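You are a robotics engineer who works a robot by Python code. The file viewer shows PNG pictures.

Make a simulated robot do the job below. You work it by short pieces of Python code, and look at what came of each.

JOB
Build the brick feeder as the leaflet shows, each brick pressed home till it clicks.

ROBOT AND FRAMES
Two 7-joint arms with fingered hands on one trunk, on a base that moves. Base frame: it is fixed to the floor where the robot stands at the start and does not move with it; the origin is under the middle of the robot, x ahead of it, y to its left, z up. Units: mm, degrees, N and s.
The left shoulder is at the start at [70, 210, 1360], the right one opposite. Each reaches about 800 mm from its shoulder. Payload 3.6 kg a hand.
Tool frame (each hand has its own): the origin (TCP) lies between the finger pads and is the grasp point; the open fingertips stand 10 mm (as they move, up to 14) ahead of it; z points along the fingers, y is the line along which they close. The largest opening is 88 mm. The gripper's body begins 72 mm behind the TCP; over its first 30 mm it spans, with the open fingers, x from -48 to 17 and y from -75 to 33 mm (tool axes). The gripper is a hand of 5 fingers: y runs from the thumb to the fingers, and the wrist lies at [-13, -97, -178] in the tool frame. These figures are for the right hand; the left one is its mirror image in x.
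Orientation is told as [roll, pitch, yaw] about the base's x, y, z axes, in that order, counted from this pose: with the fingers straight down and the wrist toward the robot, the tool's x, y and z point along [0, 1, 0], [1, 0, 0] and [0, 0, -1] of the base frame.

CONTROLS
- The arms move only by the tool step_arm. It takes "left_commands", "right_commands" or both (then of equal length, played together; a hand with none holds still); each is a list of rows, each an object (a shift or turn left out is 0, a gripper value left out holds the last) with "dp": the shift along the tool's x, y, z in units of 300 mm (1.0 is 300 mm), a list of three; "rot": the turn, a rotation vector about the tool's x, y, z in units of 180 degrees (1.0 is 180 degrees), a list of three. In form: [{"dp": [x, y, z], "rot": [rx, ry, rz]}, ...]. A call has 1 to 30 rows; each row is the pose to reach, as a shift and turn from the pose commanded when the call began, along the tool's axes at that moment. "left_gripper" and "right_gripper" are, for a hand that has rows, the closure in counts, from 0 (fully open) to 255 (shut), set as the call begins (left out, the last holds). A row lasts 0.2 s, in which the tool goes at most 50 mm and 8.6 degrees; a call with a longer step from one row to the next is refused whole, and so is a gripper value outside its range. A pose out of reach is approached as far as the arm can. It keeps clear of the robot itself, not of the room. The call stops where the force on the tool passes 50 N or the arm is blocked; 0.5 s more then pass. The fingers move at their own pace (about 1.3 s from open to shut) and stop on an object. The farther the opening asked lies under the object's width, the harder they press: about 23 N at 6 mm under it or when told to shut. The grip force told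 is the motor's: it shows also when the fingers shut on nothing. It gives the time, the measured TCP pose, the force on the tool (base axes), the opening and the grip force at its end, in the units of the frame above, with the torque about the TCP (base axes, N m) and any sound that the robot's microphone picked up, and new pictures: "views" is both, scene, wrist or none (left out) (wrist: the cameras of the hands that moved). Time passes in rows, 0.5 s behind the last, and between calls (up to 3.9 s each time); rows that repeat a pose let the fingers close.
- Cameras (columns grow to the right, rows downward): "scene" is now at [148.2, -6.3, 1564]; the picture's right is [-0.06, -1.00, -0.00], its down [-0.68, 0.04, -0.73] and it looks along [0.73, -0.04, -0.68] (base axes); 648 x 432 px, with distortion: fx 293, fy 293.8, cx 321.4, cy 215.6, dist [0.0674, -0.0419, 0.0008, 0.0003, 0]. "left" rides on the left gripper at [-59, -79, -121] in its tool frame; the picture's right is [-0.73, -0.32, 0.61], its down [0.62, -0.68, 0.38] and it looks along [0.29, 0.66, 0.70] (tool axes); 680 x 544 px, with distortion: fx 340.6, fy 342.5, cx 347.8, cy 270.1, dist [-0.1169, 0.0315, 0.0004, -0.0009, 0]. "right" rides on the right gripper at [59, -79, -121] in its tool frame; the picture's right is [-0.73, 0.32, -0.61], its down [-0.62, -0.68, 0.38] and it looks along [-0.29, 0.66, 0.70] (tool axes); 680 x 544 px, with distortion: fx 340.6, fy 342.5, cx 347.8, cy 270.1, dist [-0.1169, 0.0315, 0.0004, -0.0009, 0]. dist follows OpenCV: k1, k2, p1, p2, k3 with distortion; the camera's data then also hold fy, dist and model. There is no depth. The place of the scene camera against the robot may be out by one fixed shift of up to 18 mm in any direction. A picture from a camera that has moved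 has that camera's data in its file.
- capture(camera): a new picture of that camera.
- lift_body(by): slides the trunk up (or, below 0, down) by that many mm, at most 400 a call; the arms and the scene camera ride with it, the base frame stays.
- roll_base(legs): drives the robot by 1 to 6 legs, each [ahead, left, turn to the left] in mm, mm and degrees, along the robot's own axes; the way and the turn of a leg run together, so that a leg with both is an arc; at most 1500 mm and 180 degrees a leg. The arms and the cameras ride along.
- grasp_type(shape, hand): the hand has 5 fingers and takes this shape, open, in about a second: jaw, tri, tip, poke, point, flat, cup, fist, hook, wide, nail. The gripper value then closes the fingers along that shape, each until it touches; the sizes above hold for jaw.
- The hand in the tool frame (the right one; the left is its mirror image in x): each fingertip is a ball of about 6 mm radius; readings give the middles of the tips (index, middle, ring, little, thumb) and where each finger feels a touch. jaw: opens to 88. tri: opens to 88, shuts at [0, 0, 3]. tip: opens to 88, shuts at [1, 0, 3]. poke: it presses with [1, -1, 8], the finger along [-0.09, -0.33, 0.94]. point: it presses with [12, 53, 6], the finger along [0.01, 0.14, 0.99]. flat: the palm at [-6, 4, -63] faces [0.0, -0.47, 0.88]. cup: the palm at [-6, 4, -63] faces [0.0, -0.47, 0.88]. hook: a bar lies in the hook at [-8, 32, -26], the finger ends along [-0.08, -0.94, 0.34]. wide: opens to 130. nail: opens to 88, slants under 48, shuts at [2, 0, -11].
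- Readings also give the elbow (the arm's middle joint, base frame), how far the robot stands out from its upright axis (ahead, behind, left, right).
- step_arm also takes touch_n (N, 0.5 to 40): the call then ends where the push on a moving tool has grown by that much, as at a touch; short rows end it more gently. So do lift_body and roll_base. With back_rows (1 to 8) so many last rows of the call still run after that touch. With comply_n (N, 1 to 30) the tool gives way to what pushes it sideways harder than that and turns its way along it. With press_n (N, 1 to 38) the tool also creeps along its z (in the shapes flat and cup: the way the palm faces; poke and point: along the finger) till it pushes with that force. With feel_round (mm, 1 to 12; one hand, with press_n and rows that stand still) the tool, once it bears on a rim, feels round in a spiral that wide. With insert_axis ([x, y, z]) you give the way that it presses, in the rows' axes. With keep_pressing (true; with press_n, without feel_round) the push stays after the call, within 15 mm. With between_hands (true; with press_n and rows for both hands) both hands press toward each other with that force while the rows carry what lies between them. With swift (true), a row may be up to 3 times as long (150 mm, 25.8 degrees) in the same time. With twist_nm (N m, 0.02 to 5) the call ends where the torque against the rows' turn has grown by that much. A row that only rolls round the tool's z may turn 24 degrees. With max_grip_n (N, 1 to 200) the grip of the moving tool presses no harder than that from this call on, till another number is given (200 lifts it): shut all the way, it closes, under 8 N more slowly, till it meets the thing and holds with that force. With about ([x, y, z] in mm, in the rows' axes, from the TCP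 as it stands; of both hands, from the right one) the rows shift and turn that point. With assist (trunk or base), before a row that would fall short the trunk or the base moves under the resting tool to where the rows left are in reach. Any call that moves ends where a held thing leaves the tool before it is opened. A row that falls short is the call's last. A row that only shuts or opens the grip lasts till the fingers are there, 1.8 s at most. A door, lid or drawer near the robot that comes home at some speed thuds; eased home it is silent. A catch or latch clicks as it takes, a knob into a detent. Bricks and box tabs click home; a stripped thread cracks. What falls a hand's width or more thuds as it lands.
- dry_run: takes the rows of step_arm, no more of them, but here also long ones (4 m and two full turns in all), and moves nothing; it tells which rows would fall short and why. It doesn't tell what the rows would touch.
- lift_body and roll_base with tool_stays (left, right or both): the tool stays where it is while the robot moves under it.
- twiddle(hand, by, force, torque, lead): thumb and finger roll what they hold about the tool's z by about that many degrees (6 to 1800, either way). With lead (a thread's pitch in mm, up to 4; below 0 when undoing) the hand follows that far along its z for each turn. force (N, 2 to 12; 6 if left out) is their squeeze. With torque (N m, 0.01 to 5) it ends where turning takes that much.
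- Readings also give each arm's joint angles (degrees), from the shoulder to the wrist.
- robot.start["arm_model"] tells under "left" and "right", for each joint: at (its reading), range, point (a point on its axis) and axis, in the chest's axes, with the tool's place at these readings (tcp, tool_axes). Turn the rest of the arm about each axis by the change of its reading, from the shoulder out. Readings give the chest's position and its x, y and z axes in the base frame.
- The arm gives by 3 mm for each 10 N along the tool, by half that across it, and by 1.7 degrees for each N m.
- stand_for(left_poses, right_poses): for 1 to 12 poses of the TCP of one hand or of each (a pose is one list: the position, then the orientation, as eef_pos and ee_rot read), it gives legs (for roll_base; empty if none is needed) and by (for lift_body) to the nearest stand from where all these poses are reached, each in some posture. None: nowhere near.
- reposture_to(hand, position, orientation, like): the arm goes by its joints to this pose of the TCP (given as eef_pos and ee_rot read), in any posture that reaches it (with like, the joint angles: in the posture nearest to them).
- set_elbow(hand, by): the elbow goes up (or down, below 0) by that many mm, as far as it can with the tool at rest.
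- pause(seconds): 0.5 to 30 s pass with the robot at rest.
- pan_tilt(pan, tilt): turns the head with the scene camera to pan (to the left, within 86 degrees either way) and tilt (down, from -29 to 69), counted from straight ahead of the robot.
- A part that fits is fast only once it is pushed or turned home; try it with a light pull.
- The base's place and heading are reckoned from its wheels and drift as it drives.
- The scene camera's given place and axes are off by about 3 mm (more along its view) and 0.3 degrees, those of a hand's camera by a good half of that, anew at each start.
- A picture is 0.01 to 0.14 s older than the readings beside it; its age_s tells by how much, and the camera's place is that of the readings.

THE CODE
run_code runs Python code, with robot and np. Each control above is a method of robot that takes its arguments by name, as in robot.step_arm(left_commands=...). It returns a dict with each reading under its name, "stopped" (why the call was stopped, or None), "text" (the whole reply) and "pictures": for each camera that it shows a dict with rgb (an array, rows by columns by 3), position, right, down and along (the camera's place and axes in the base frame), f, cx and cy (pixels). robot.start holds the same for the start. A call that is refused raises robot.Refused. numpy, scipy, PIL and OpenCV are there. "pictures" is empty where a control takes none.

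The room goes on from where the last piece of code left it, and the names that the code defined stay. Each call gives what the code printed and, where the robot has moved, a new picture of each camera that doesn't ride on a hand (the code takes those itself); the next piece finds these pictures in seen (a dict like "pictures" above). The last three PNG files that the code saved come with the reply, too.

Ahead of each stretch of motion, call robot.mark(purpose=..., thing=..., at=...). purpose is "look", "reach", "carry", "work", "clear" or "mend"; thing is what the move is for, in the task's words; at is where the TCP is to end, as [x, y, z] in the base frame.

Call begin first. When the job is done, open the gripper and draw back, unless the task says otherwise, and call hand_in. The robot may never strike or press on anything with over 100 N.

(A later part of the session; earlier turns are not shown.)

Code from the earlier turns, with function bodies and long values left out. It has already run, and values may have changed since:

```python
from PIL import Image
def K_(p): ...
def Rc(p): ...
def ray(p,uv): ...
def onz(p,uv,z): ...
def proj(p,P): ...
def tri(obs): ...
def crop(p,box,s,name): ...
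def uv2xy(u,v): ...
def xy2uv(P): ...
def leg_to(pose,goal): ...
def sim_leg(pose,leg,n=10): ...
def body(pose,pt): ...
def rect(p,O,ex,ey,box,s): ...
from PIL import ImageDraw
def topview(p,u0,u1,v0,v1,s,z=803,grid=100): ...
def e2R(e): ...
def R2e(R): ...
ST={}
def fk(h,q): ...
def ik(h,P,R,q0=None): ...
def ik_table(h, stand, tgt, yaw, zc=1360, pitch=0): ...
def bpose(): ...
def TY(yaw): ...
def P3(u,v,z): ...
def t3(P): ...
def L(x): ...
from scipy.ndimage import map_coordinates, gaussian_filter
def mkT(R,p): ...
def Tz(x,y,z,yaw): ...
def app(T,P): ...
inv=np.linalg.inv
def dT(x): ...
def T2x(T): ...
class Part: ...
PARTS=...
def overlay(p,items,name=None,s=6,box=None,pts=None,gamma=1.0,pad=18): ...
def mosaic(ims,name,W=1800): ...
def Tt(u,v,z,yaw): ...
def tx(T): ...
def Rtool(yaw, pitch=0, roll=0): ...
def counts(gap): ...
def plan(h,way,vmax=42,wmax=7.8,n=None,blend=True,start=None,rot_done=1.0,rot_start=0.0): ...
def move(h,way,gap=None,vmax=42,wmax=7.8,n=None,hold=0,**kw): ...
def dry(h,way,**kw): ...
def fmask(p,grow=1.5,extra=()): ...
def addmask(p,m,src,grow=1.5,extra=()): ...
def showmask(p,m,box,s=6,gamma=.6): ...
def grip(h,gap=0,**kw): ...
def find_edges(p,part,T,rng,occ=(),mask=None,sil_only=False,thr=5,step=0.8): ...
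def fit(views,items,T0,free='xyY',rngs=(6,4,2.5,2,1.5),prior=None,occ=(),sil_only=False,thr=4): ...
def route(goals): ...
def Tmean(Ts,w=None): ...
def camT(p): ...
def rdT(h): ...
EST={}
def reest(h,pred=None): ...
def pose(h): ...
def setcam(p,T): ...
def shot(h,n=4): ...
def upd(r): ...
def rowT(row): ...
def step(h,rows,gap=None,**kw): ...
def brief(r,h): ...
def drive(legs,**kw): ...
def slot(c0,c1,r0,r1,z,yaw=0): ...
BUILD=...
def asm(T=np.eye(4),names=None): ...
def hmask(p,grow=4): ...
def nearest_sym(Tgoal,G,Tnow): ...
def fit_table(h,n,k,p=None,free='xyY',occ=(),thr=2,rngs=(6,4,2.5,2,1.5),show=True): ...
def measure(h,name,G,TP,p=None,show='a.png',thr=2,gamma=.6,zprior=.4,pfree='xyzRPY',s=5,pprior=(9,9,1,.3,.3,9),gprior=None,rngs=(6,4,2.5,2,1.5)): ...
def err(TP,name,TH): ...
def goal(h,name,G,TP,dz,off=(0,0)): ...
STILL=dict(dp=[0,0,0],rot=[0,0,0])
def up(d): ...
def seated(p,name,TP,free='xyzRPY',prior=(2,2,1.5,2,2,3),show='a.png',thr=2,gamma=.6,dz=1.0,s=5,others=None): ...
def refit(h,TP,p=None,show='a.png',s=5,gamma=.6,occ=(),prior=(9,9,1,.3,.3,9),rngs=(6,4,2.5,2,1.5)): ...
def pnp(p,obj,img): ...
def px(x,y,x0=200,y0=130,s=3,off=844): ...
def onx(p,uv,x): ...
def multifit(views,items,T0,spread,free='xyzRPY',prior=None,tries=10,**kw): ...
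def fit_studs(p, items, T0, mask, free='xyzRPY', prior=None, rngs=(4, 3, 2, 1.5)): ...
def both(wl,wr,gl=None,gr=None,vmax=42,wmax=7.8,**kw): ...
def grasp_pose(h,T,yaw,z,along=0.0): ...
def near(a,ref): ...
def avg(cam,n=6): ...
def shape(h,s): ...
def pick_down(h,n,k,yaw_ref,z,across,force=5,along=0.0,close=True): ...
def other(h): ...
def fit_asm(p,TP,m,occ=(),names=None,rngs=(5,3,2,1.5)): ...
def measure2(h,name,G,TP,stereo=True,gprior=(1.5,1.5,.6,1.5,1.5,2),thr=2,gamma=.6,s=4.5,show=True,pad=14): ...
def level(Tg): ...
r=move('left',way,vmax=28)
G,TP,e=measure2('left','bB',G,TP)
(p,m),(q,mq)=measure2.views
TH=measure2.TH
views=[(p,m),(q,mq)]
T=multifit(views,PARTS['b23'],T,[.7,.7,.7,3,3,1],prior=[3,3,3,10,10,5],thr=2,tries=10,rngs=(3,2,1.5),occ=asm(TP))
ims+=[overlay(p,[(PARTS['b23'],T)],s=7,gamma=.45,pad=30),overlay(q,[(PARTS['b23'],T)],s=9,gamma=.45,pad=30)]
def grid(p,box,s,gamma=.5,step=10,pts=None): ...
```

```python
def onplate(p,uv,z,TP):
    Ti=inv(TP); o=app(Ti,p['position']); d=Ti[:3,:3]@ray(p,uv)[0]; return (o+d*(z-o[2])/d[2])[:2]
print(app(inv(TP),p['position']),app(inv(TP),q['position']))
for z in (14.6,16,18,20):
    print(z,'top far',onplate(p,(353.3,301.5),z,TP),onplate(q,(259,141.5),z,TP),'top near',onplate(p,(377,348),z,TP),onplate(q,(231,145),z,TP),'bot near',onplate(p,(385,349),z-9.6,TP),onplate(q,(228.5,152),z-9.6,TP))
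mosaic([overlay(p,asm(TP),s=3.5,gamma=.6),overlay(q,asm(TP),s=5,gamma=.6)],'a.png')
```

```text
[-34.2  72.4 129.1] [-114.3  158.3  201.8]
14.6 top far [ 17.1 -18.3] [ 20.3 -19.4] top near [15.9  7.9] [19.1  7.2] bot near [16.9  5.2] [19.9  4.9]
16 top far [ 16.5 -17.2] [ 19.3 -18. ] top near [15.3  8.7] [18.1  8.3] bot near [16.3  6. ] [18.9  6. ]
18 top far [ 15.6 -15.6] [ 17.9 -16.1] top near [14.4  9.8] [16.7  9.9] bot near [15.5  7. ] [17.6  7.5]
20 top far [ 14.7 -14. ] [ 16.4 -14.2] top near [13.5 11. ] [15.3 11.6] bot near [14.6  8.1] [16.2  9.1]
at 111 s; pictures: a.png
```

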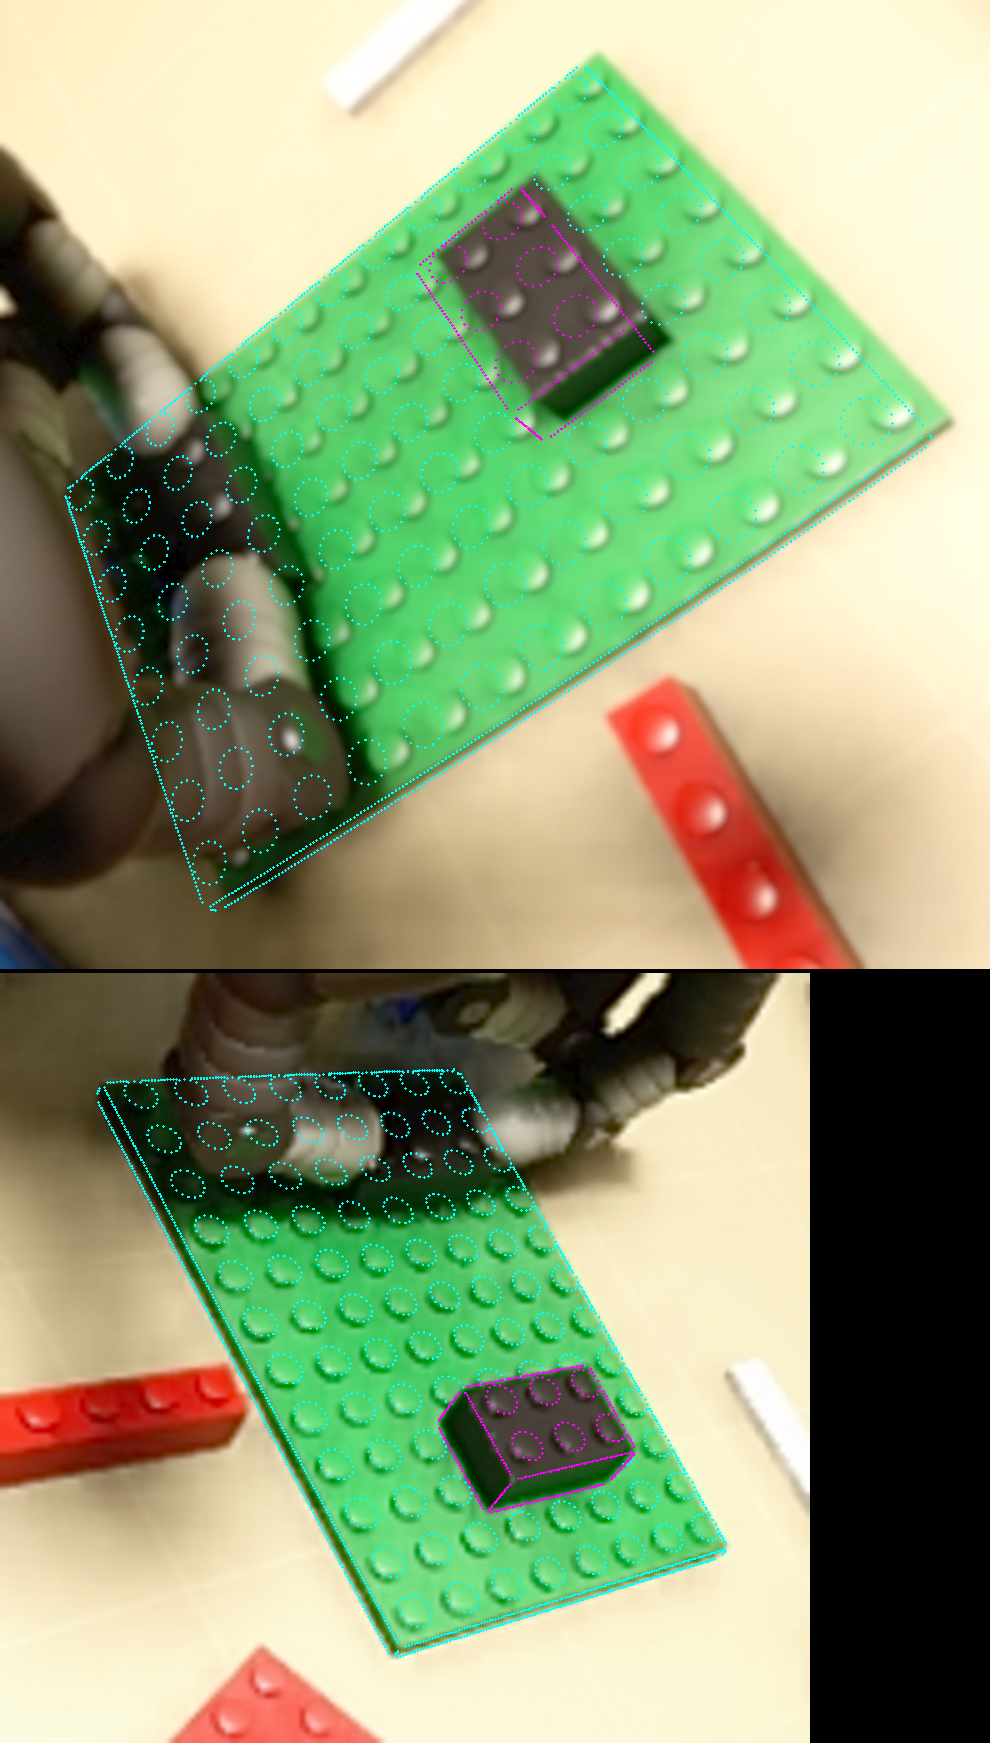

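```python
def coarse(p,items,T0,mask,occ=(),R=6,st=0.5,yaws=(0,)):
    C=np.array(p['position']); P=[];D=[]
    for j,(part,Tr) in enumerate(items):
        a,d,s=part.samples(T0@Tr,C,1.5); W=app(T0@Tr,a); ok=np.ones(len(a),bool)
        for q,Tq in list(occ)+[(q,T0@Tq) for q,Tq in items]: ok&=~q.hits(Tq,C,W)
        P.append(app(Tr,a[ok])); D.append(d[ok]@Tr[:3,:3].T)
    P=np.concatenate(P);D=np.concatenate(D)
    f=gaussian_filter(p.get('flt',p['rgb']).astype(float),(1,1,0)); gy,gx=np.gradient(f,axis=(0,1)); best=None
    for yw in yaws:
        T1=T0@Tz(0,0,0,yw); uv=proj(p,app(T1,P)); t=proj(p,app(T1,P+D*.3))-uv; t/=np.linalg.norm(t,axis=1,keepdims=True)
        Jx=proj(p,app(T1,P+[1,0,0]))-uv; Jy=proj(p,app(T1,P+[0,1,0]))-uv
        for dx in np.arange(-R,R+.01,st):
            for dy in np.arange(-R,R+.01,st):
                w=np.round(uv+Jx*dx+Jy*dy).astype(int); ok=(w[:,0]>0)&(w[:,0]<f.shape[1])&(w[:,1]>0)&(w[:,1]<f.shape[0]); w=w[ok]; tt=t[ok]
                g=np.linalg.norm(-gx[w[:,1],w[:,0]]*tt[:,1:2]+gy[w[:,1],w[:,0]]*tt[:,0:1],axis=1)
                sc=(np.minimum(g,30)**.7*(~mask[w[:,1],w[:,0]])).sum()
                if best is None or sc>best[0]: best=(sc,T1@Tz(dx,dy,0,0))
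    return best[1]
def fit_asm(p,TP,m,occ=(),names=None,rngs=(3,2,1.5),R=6):
    T=coarse(p,asm(names=names),TP,m,occ,R=R,yaws=(-1.5,0,1.5))
    T=fit([(p,m)],asm(names=names),T,free='xyzRPY',prior=(9,9,1.5,.4,.4,9),rngs=rngs,occ=occ,thr=3); fit.x=T2x(inv(TP)@T); return T
TP=fit_asm(p,TP,m,[(PARTS['b23'],TH)]); print(tx(TP),fit.med,fit.n)
TQ=fit_asm(q,TP,mq,[(PARTS['b23'],TH)]); print(T2x(inv(TP)@TQ),fit.med,fit.n)
setcam(q,TP@inv(TQ)@camT(q)); q['tcp']=TP@inv(TQ)@q['tcp']; mq=addmask(q,hmask(q).astype(np.uint8),p,3); views=[(p,m),(q,mq)]
for z in (14.6,16,18):
    print(z,'top far',onplate(p,(353.3,301.5),z,TP),onplate(q,(259,141.5),z,TP),'top near',onplate(p,(377,348),z,TP),onplate(q,(231,145),z,TP),'bot near',onplate(p,(385,349),z-9.6,TP),onplate(q,(228.5,152),z-9.6,TP))
print('tips',app(inv(TP)@p['tcp'],p['tips'][[0,4]]))
T=fit(views,PARTS['b23'],TP@Tz(3.3,-1.5,2.2,0)@BUILD['bB'][1],free='xyzRPY',prior=[2,2,1.5,8,8,5],thr=2,rngs=(3,2,1.5),occ=asm(TP)); print(err(TP,'bB',T),fit.med,[len(E[1]) for E in fit.E],fit.sd)
mosaic([overlay(p,[(PARTS['b23'],T)],s=7,gamma=.45,pad=30),overlay(q,[(PARTS['b23'],T)],s=9,gamma=.45,pad=30),overlay(p,asm(TP),s=3,gamma=.6)],'a.png',W=1900)
```

```text
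[819.2  94.3 799.2   0.1  -0.2  89.9] 0.09 493
[ 2.8  0.   0.   0.   0.  -0. ] 0.09 614
14.6 top far [ 19.9 -18.3] [ 20.3 -19.4] top near [18.7  7.9] [19.1  7.2] bot near [19.7  5.2] [19.9  4.9]
16 top far [ 19.3 -17.2] [ 19.3 -18. ] top near [18.1  8.7] [18.1  8.3] bot near [19.1  6. ] [18.9  6. ]
18 top far [ 18.4 -15.6] [ 17.9 -16.1] top near [17.2  9.8] [16.7  9.9] bot near [18.3  7. ] [17.6  7.5]
tips [[ 24.8 -20.4  18.7]
 [ 25.5  10.3  18.3]]
[1.93, -1.81, 1.05, -0.69, 4.61, -1.84] 0.38 [55, 62] [0.4 0.3 0.6 1.1 1.5 0.6]
at 111 s; pictures: a.png
```

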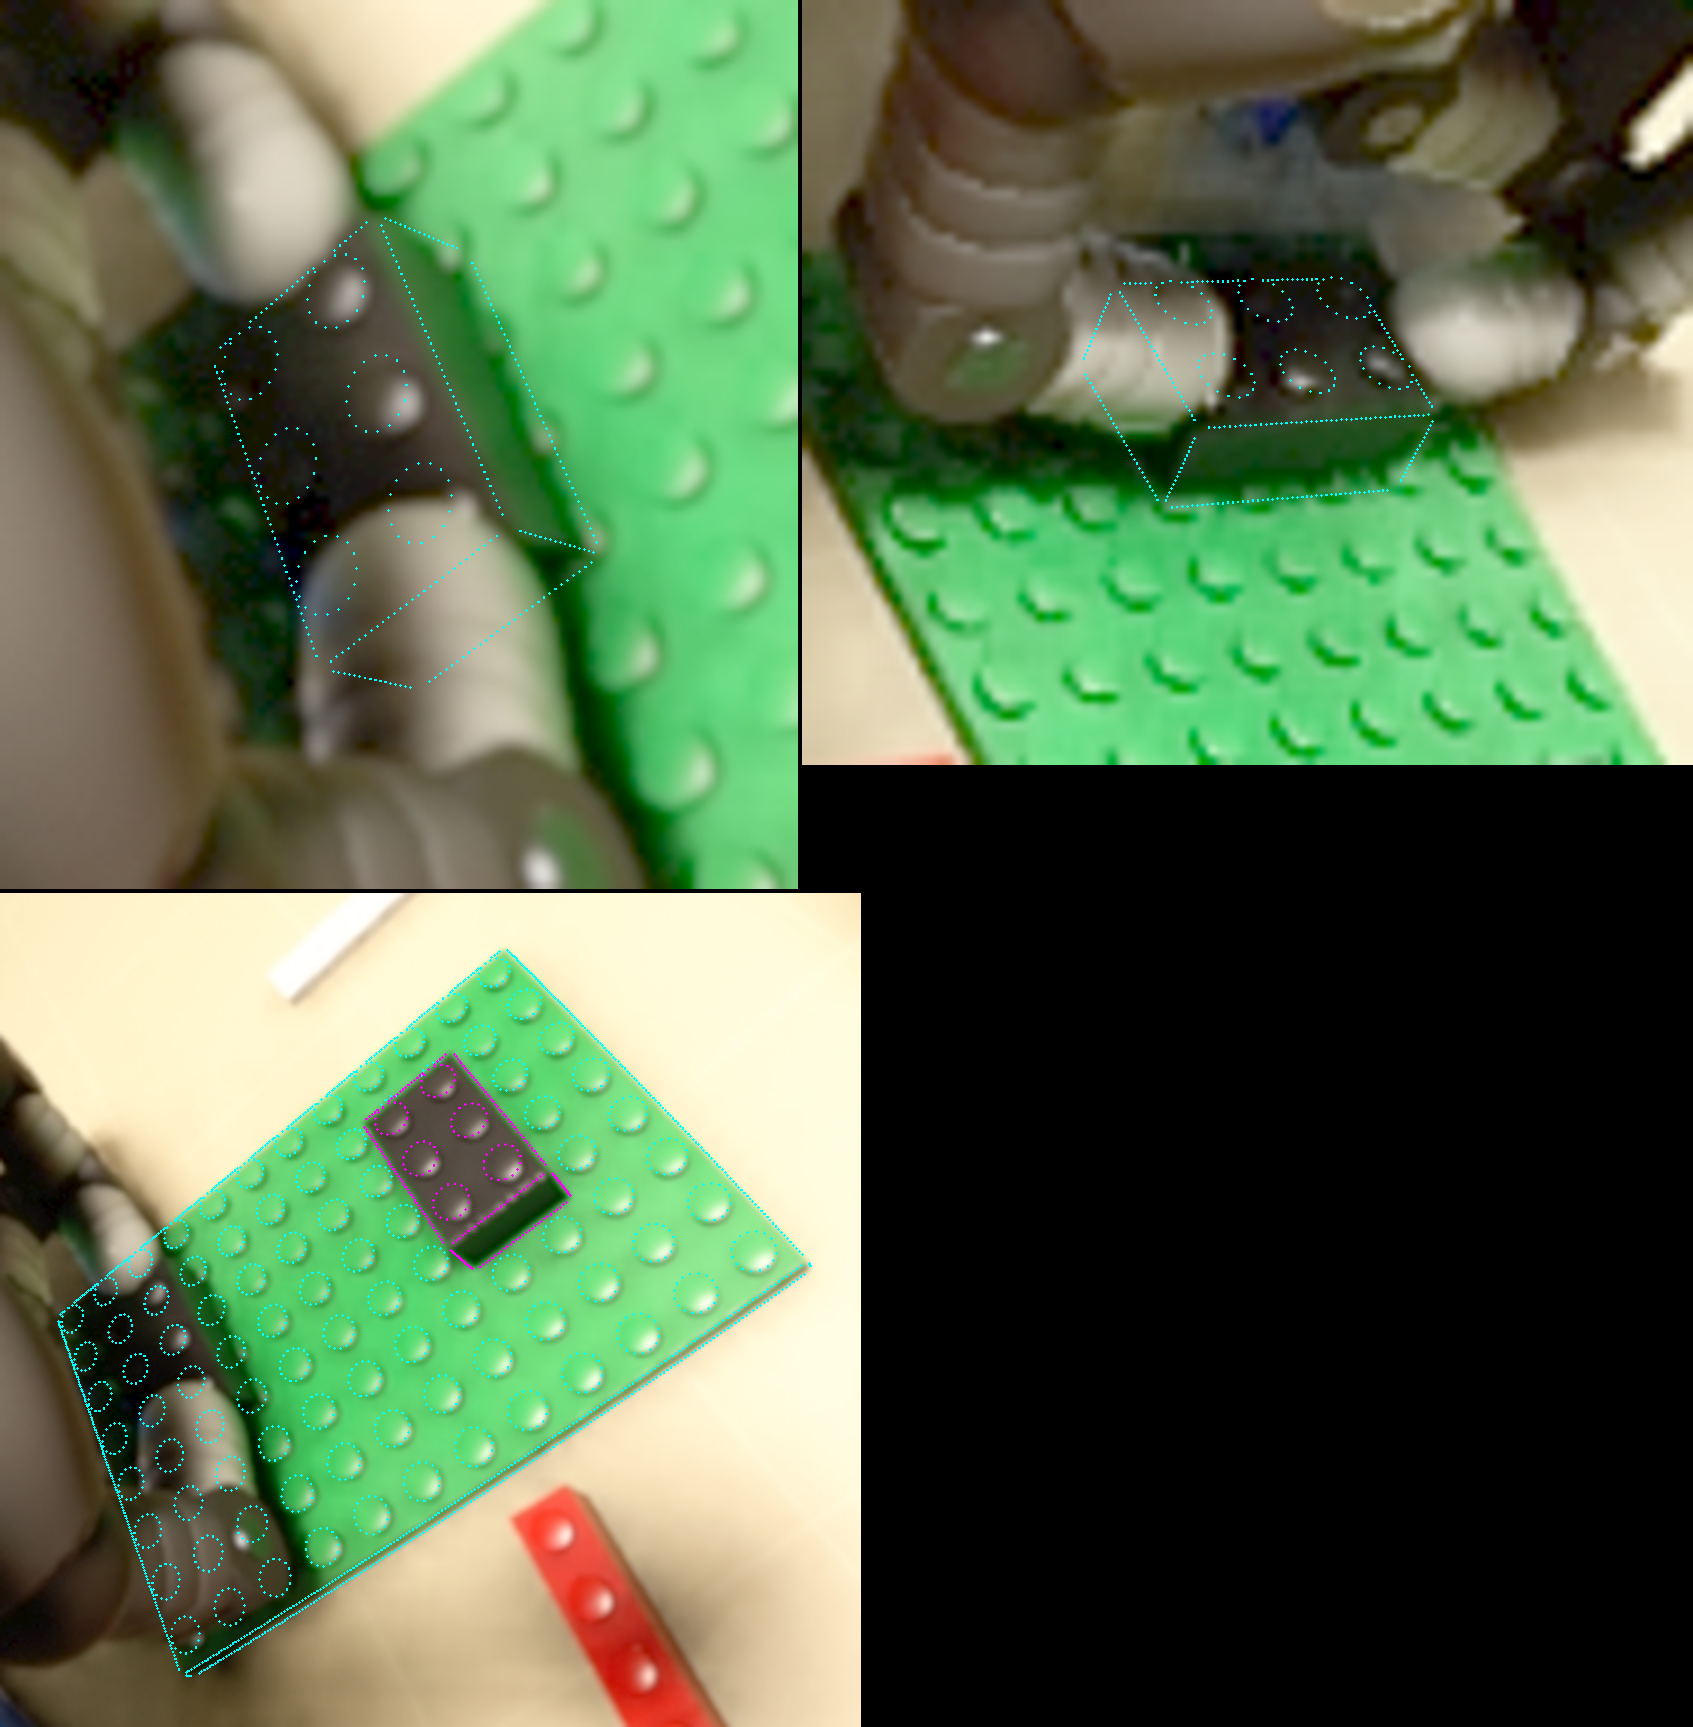

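```python
def shift_rows(h,TP,pts):
    R=pose(h)[1]; return [dict(dp=L(R.T@(TP[:3,:3]@np.array(d,float))/300),rot=[0,0,0]) for d in pts]
robot.mark(purpose="carry",thing="black 2x3 brick",at=L(pose('left')[0]+TP[:3,:3]@[-3,1.2,0]))
r=step('left',shift_rows('left',TP,[(0,0,2.8),(-2,0.8,3),(-3,1.2,3),(-3,1.2,1.5),(-3,1.2,0.6)])); print(ST['left_fingertips'],ST.get('left_touch'))
G0=inv(EST['left'])@TP@Tz(0,0,1.8,0)@BUILD['bB'][1]
G,TP,e=measure2('left','bB',G0,TP,gprior=(2,2,.6,3,3,3),show=False)
def show2(part,s=7,gamma=.45,name='a.png',extra=None):
    ims=[overlay(v,[(part,measure2.TH)]+(extra or []),s=s*(1+.3*i),gamma=gamma,pad=22) for i,(v,_) in enumerate(measure2.views)]
    mosaic(ims,name,W=1900)
show2(PARTS['b23'])
```

```text
left t 111.8 uvz [843.2  99.8 808. ] rpy [-0.1  0.2  0.2] F [-0.2, 0.0, 0.0] gap 18.1 grip 4.8 stop None []
[[-1.8, 14.8, -9.9], [8.1, -2.4, -46.9], [21.6, -5.2, -53.3], [31.3, -6.3, -58.5], [-1.7, -16.9, -10.7]] [[-0.9, 11.1, -7.8], None, None, None, [1.1, -12.9, -4.9]]
 plate [819.2  95.2 799.7   0.1  -0.1  89.7] 0.11 495 moved [ 0.1 -0.9  0.5 -0.   0.1 -0.2]
 plate (other cam) [ 2.2 -0.9 -0.3  0.1 -0.   0.1] 0.1 633
 held [  -0.8   -0.5    3.7 -179.7   -0.2  -89.8] 0.42 [83, 85] moved [-1.   0.7 -0.   0.5  0.1  0.1] sd [0.3 0.2 0.3 0.7 1.1 0.4]
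 ERR [-0.75, -0.02, 1.3, -0.06, 0.44, 0.35]
at 112 s; pictures: scene, a.png
```

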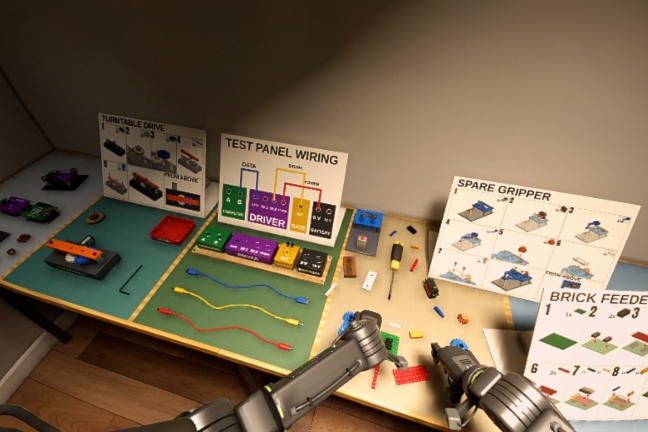

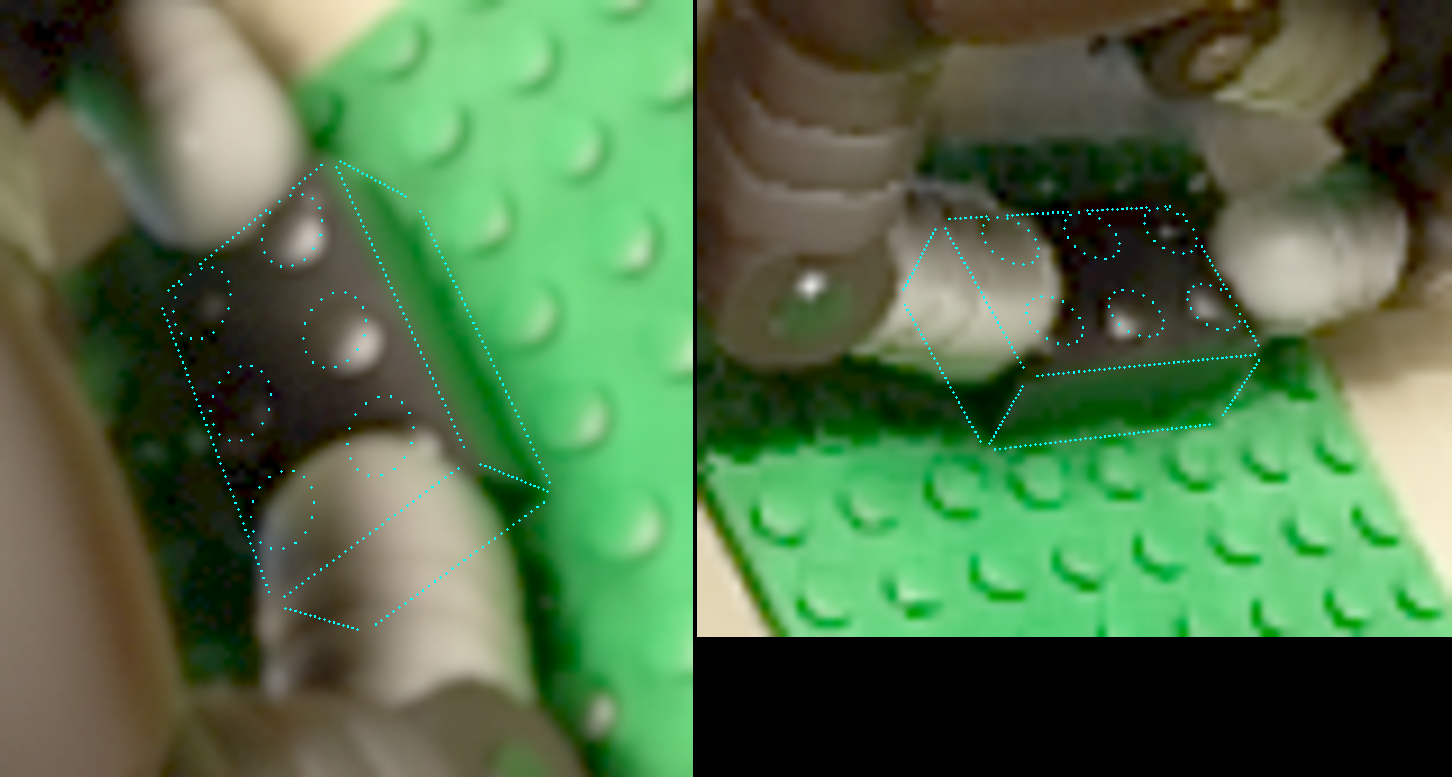

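```python
r=step('left',shift_rows('left',TP,[(0.2,-0.1,-0.8),(0.2,-0.1,-1.7),(0.2,-0.1,-1.7)])); print(ST['left_fingertips'],ST.get('left_touch'))
G,TP,e=measure2('left','bB',G,TP,gprior=(2,2,.6,3,3,3),show=False); show2(PARTS['b23'],name='b.png')
robot.mark(purpose="work",thing="black 2x3 brick",at=L(pose('left')[0]+[0,0,6]))
r=step('left',[STILL,STILL,up(3),up(8),up(10)],gap=32)
def seat2(h,name,TP,dz=1.2,free='xyzY',prior=(2,2,1,1,1,3),stereo=True,show=True,s=7,gamma=.5):
    part=PARTS[BUILD[name][0]]; p=shot(h,6); m=hmask(p); TH0=TP@Tz(0,0,dz,0)@BUILD[name][1]
    TP=fit_asm(p,TP,m,[(part,TH0)],R=4); print(' plate',tx(TP),fit.med,fit.n,'moved',fit.x)
    TH0=TP@Tz(0,0,dz,0)@BUILD[name][1]; views=[(p,m)]
    if stereo:
        q=shot(other(h),6); mq=addmask(q,hmask(q).astype(np.uint8),p,3); TQ=fit_asm(q,TP,mq,[(part,TH0)])
        setcam(q,TP@inv(TQ)@camT(q)); q['tcp']=TP@inv(TQ)@q['tcp']; mq=addmask(q,hmask(q).astype(np.uint8),p,3); views.append((q,mq))
    TH=fit(views,part,TH0,free=free,prior=prior,thr=2,rngs=(4,2.5,2,1.5),occ=asm(TP)); e=err(TP,name,TH)
    print(' ',name,fit.med,[len(E[1]) for E in fit.E],'sd',fit.sd,'ERR',e)
    measure2.views=views; measure2.TH=TH
    if show: show2(part,s,gamma)
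    return TP,np.array(e)
TP,e=seat2('left','bB',TP)
```

```text
left t 112.5 uvz [843.6  99.9 806.7] rpy [-0.1  0.2  0.4] F [0.4, -0.2, 0.4] gap 18.0 grip 4.8 stop None []
[[-1.8, 14.8, -9.9], [8.1, -2.4, -46.9], [21.9, -4.2, -53.5], [30.5, -4.5, -58.4], [-1.7, -16.9, -10.7]] [[-1.0, 10.8, -7.7], None, None, None, [0.6, -12.9, -4.8]]
 plate [819.5  95.2 799.8   0.1  -0.1  89.8] 0.1 490 moved [ 0.3 -0.   0.   0.   0.   0.1]
 plate (other cam) [ 1.7 -1.1 -0.3  0.1 -0.   0. ] 0.1 620
 held [  -0.8   -0.3    3.5 -180.    -1.5  -90.6] 0.45 [82, 74] moved [-0.2  0.   0.2 -0.3  1.3  0.8] sd [0.3 0.2 0.3 0.7 1.  0.4]
 ERR [-0.66, -0.31, 0.27, -1.41, 0.18, 1.2]
left t 114.8 uvz [843.9  99.6 816.6] rpy [-0.1  0.2  0.4] F [-1.0, -0.2, 0.2] gap 31.5 grip 0.1 stop None []
 plate [819.3  95.4 800.6   0.   -0.2  89.8] 0.11 502 moved [-0.2 -0.2  0.9 -0.  -0.1  0. ]
  bB 0.27 [98, 95] sd [0.3 0.2 0.4 0.4] ERR [-1.07, 1.38, 0.99, 0.0, -0.0, -1.51]
at 115 s; pictures: scene, b.png, a.png
```

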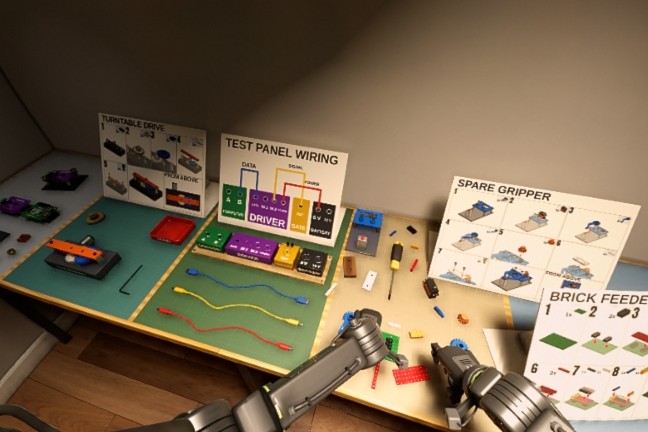

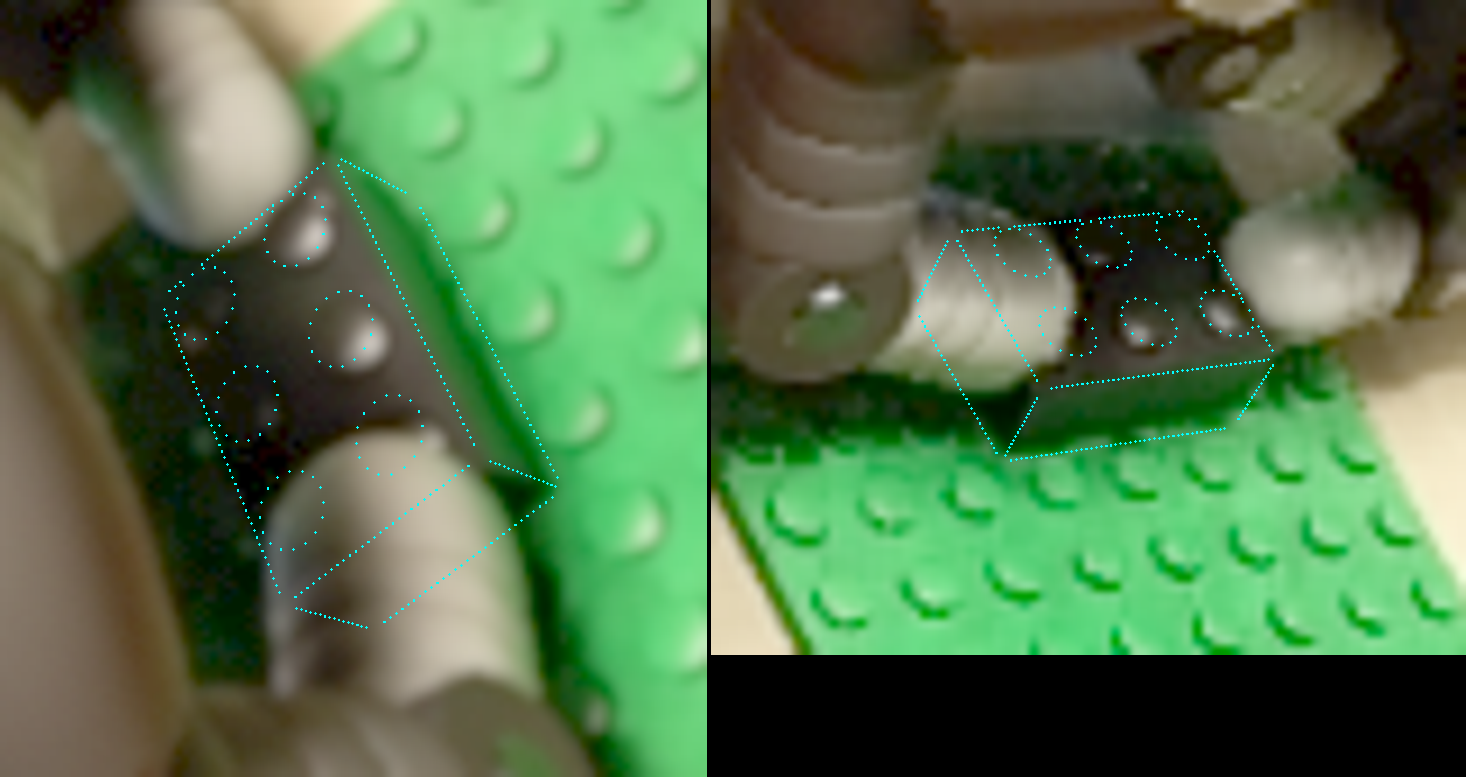

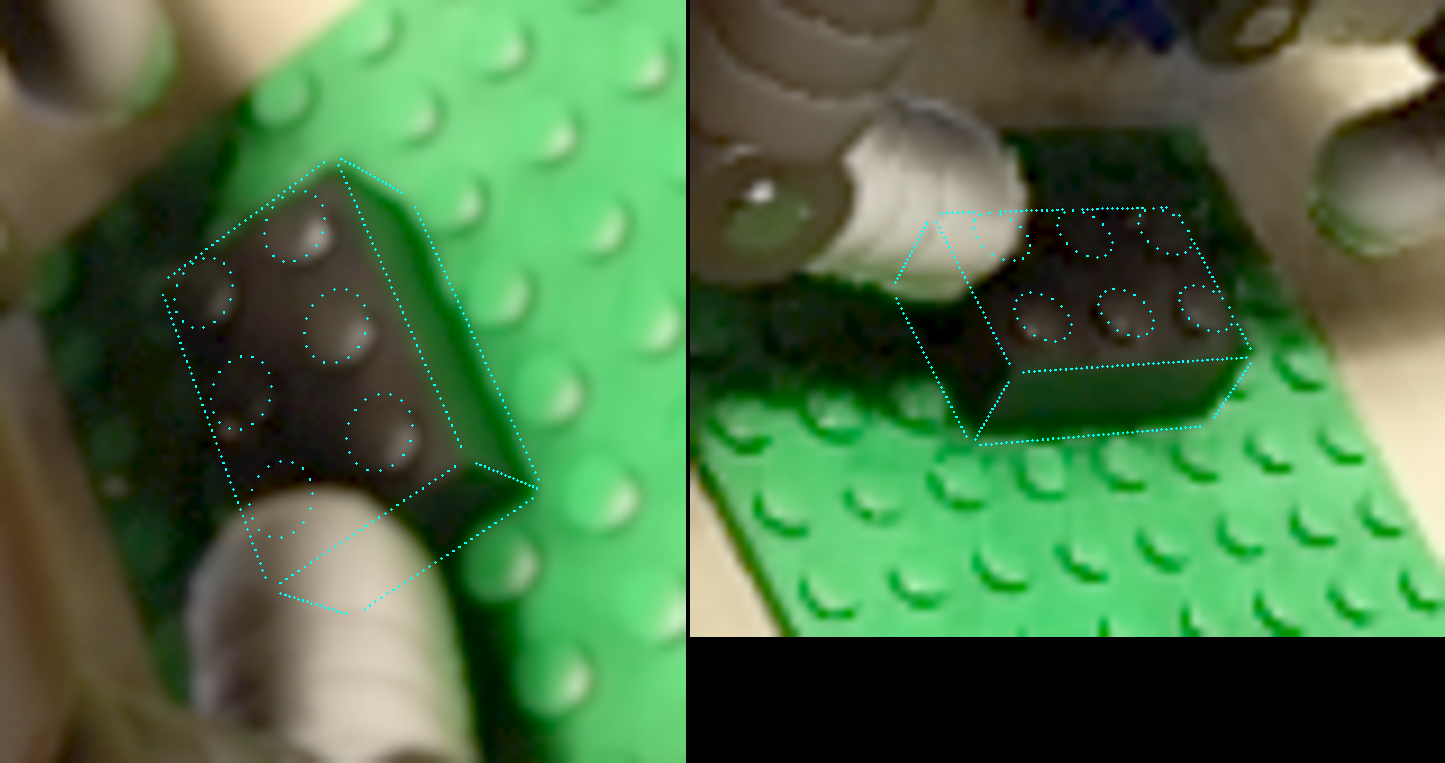

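```python
TP,e=seat2('left','bB',TP,dz=1.7,free='xyY',show=False); TH=measure2.TH
yaw=near(tx(TP)[5]+90,0); R=Rtool(yaw)
c=app(TP,[24+e[0],-4+0.3,0])-R@np.array([-1.8,-1.4,0]); c[2]=801.7
robot.mark(purpose="mend",thing="black 2x3 brick",at=L(c))
r=move('left',[(c,R)],vmax=7); print(ST.get('left_touch'))
r=step('left',[STILL]*3,gap=0,max_grip_n=4); print(ST['left_fingertips'],ST.get('left_touch'))
TP,e=seat2('left','bB',TP,dz=1.7,free='xyzRPY',prior=(2,2,.3,2,2,3))
```

```text
plate [819.3  95.4 800.7   0.   -0.3  89.8] 0.11 498 moved [ 0.  0.  0.  0. -0.  0.]
  bB 0.29 [94, 95] sd [0.1 0.1 0.4] ERR [-1.39, 1.87, 1.7, 0.0, -0.0, -1.47]
left t 116.0 uvz [843.9 100.4 801.7] rpy [ 0.  -0.  -0.2] F [1.2, -0.3, 0.2] gap 31.5 grip 0.1 stop None []
None
left t 117.6 uvz [844.  100.3 801.8] rpy [ 0.  -0.  -0.3] F [0.12, -0.02, 0.12] gap 18.3 grip 3.9 stop None []
[[-2.8, 15.3, -9.8], [7.0, -3.5, -45.8], [20.5, -5.8, -51.0], [30.5, -5.9, -56.2], [-2.0, -17.2, -11.4]] [[-1.8, 10.7, -10.0], None, None, None, [-1.3, -13.5, -11.1]]
 plate [819.5  94.6 799.6   0.1  -0.2  90. ] 0.09 474 moved [ 0.2  0.8 -1.1  0.   0.1  0.2]
  bB 0.23 [66, 67] sd [0.2 0.1 0.2 0.6 0.9 0.4] ERR [-1.85, 0.14, 1.66, 0.22, 0.81, -0.18]
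at 118 s; pictures: scene, a.png
```

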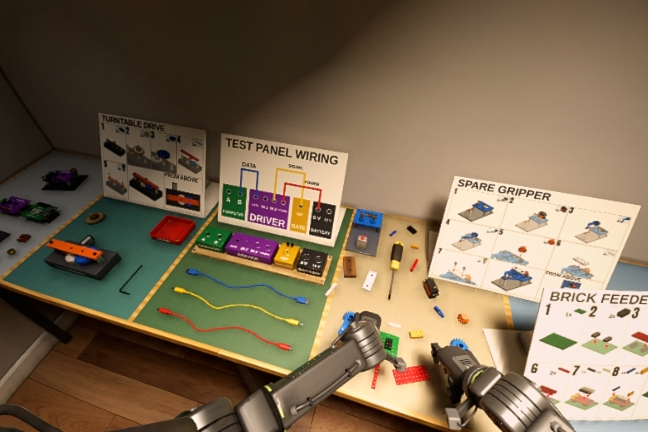

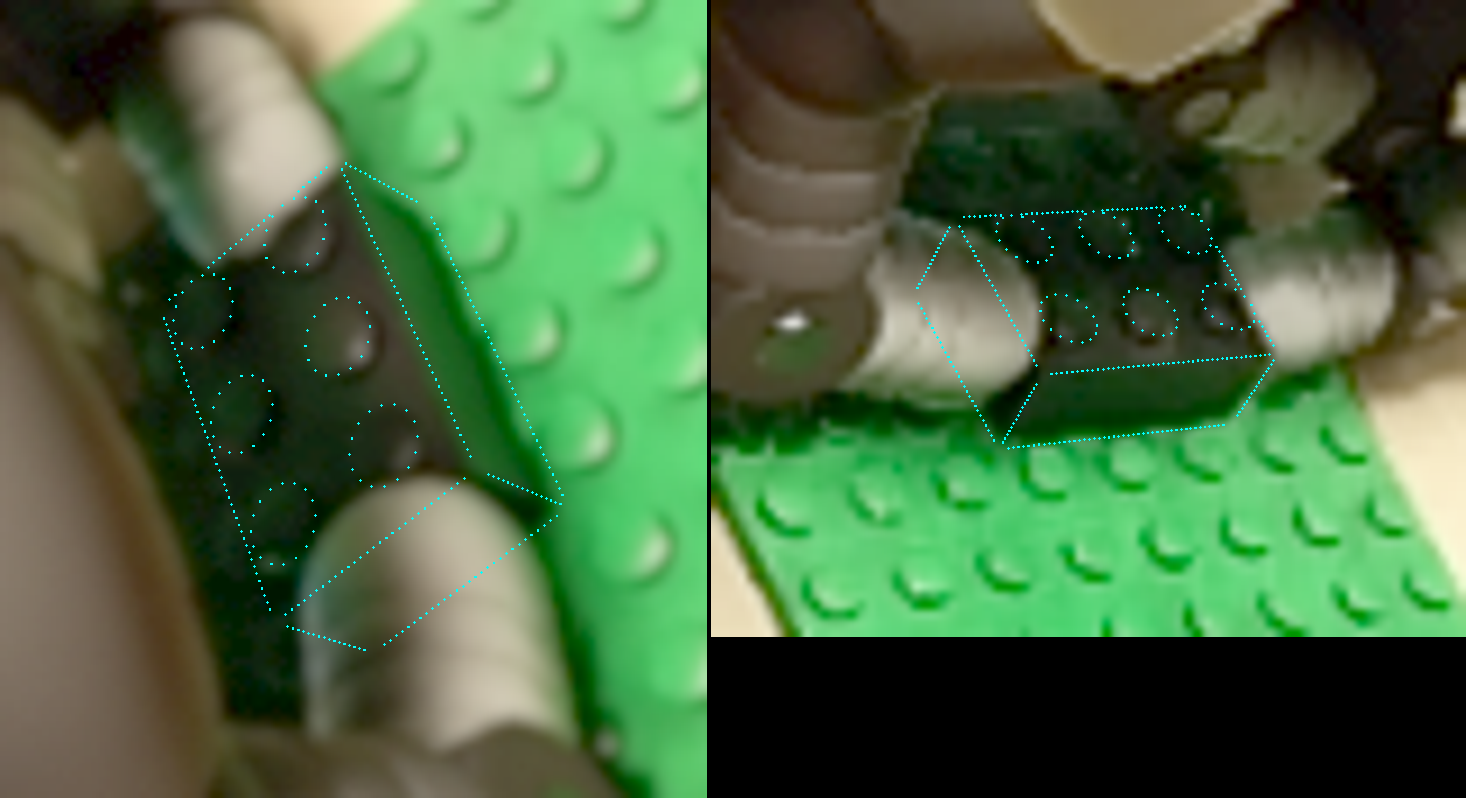

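```python
r=step('left',shift_rows('left',TP,[(0,0,0.8),(1.8,-0.1,0.8),(1.8,-0.1,0),(1.8,-0.1,-1.0),(1.8,-0.1,-1.0)])); print(ST['left_fingertips'],ST.get('left_touch'))
TP,e=seat2('left','bB',TP,dz=1.2,free='xyzRPY',prior=(2,2,.3,2,2,3))
```

```text
left t 118.8 uvz [846.2 100.3 801.6] rpy [ 0.  -0.  -0.3] F [0.8, 0.6, 2.3] gap 18.2 grip 3.3 stop None []
[[-2.8, 15.3, -9.8], [7.0, -3.5, -45.8], [21.1, -4.7, -51.9], [30.5, -5.9, -56.2], [-2.0, -17.2, -11.4]] [[-1.6, 10.6, -9.7], None, None, None, [-1.6, -13.0, -11.0]]
 plate [820.2  94.1 800.    0.1  -0.2  89.9] 0.08 477 moved [ 0.7  0.5  0.4  0.  -0.  -0. ]
  bB 0.14 [71, 69] sd [0.2 0.1 0.2 0.6 0.8 0.4] ERR [-0.21, -0.96, 1.2, 0.06, 0.4, -0.68]
at 119 s; pictures: scene, a.png
```

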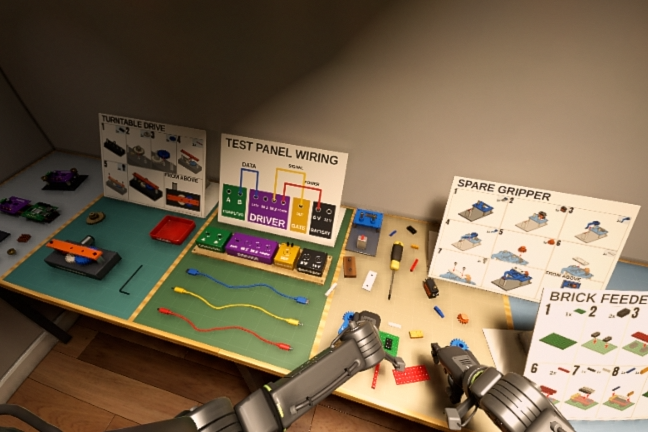

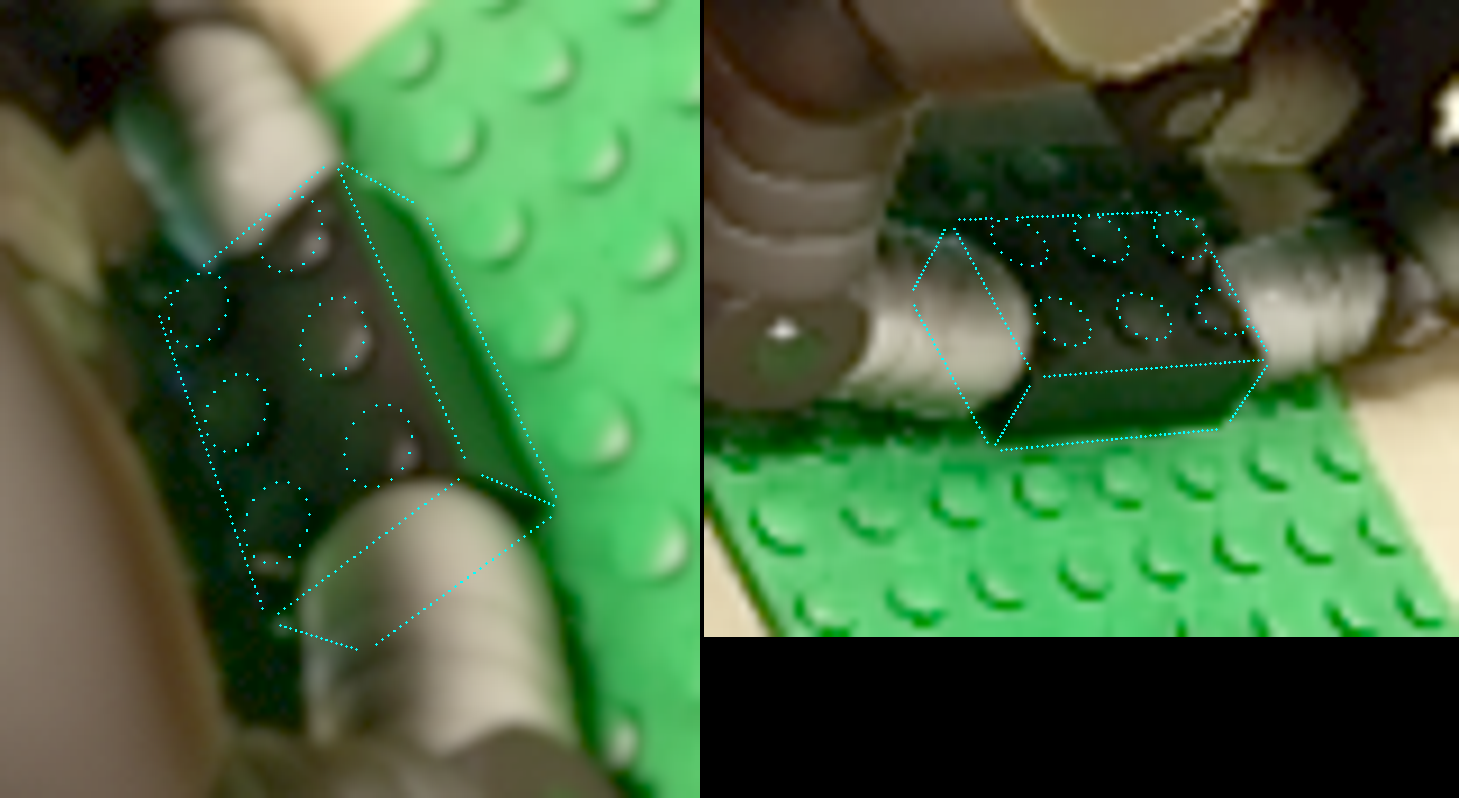

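```python
r=step('left',shift_rows('left',TP,[(0.2,0.5,0.3),(0.4,1.1,0.2),(0.4,1.1,0)])); print(ST['left_fingertips'],ST.get('left_touch'))
TP,e=seat2('left','bB',TP,dz=1.2,free='xyzRPY',prior=(2,2,.3,2,2,3))
```

```text
left t 119.4 uvz [846.5  99.5 801.5] rpy [ 0.  -0.  -0.3] F [0.2, -1.1, 2.2] gap 18.3 grip 3.9 stop None []
[[-2.8, 15.3, -9.8], [7.0, -3.5, -45.8], [21.1, -4.7, -51.9], [31.0, -5.5, -57.5], [-2.0, -17.2, -11.4]] [[-0.8, 10.5, -9.5], None, None, None, [-0.8, -12.5, -9.3]]
 plate [820.8  93.9 800.2   0.   -0.2  89.9] 0.08 473 moved [ 0.6  0.2  0.1 -0.   0.  -0. ]
  bB 0.13 [67, 75] sd [0.2 0.1 0.2 0.6 0.8 0.4] ERR [-0.07, -0.24, 1.2, 0.12, -0.14, -0.12]
at 119 s; pictures: scene, a.png
```

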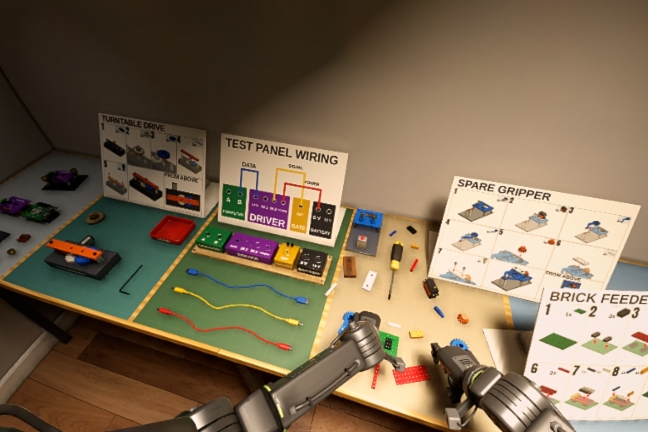

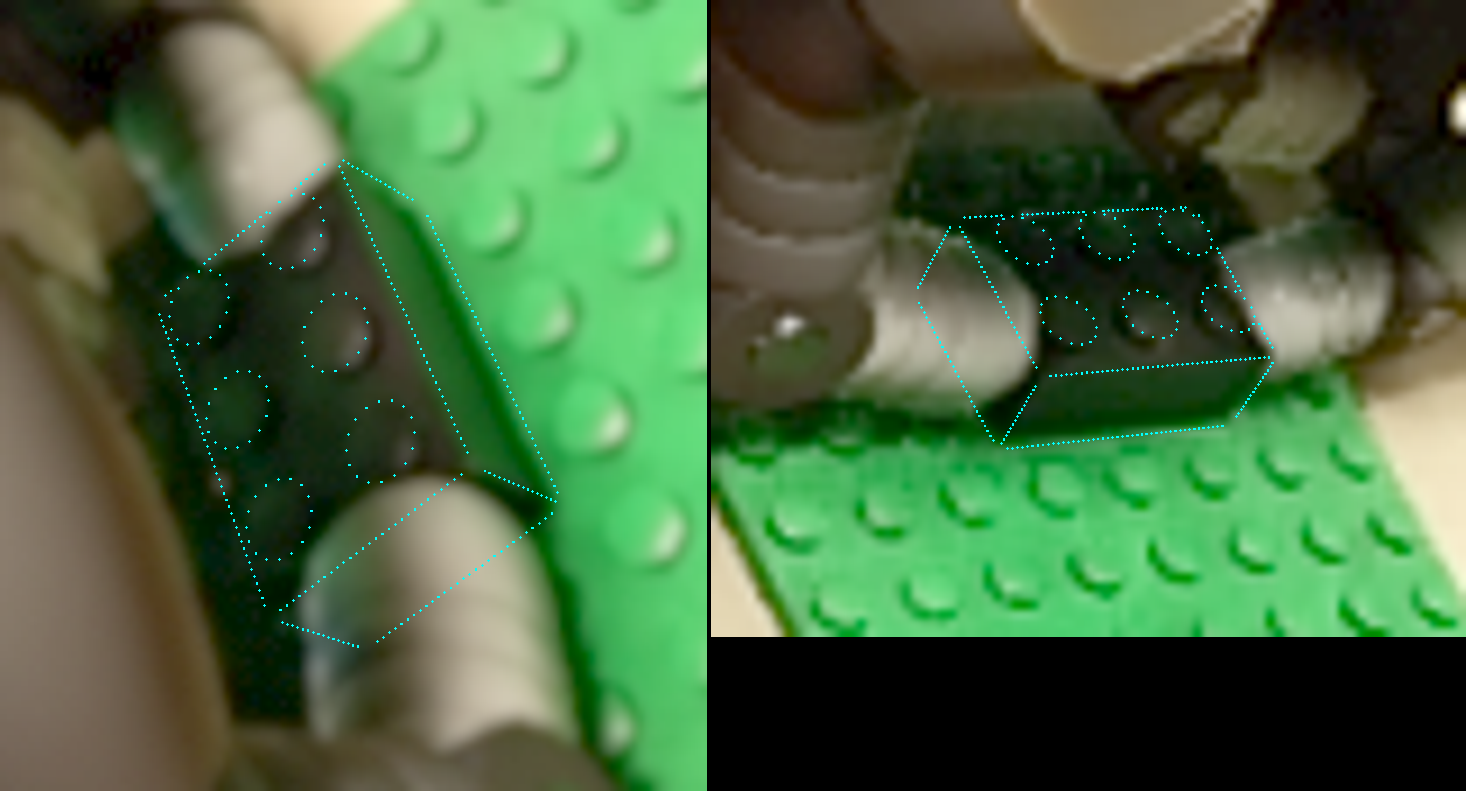

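```python
PRESSPT={'right':np.array([2.0,-4.2,-5.5]),'left':np.array([-1.8,-4.2,-5.5])}
def release(h,gap,rise,ease=0.8):
    return step(h,[up(ease),up(ease),up(ease+1.5),up(rise*.65),up(rise)],gap=gap)
def press_top(h,TP,pt,force=30,rows=8,shut=True,R=None,clear=2.5,pre=None):
    # pt: point on the part's top (stud tops), in the plate's frame
    R=pose(h)[1] if R is None else R; c=app(TP,pt)-R@PRESSPT[h]+[0,0,clear]
    way=(pre or [])+[(c,R)]
    if shut: move(h,way,gap=0,vmax=10,hold=2,max_grip_n=8)
    else: move(h,way,vmax=10)
    r=step(h,[STILL]*rows,press_n=force); print('  ',ST[h+'_wrist_force'],ST.get(h+'_touch'))
    return 'click' in r['text']
robot.mark(purpose="work",thing="black 2x3 brick",at=L(pose('left')[0]+[0,0,7]))
release('left',31,14)
TP,e=seat2('left','bB',TP,dz=1.2,free='xyzY',prior=(2,2,.3,1,1,3))
if abs(e[0])<0.5 and abs(e[1])<0.5:
    print('CLICK',press_top('left',TP,[24,-4,3.2+1.2+9.6+1.8],30))
```

```text
left t 121.7 uvz [846.5 100.  815.1] rpy [-0.  -0.  -0.3] F [0.4, 0.4, 1.1] gap 30.6 grip 0.0 stop None []
 plate [821.3  94.6 800.8   0.1  -0.3  90.1] 0.1 487 moved [ 0.4 -0.8  0.6  0.  -0.1  0.2]
  bB 0.18 [102, 104] sd [0.1 0.1 0.2 0.3] ERR [-0.18, -0.08, 1.16, 0.0, 0.0, 0.05]
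left t 122.9 uvz [846.6 103.  812.9] rpy [-0.  -0.  -0.3] F [0.2, 0.03, -0.03] gap 7.0 grip 0.0 stop None []
left t 125.0 uvz [845.6 102.9 806.7] rpy [-0.5 -0.7 -0.4] F [0.34, 1.97, 20.68] gap 3.3 grip 8.1 stop None []
   [2.1, 3.8, 29.7] [[-3.9, 2.1, -8.8], None, None, None, [-2.3, -3.8, -8.8]]
CLICK False
at 125 s; pictures: scene, a.png
```

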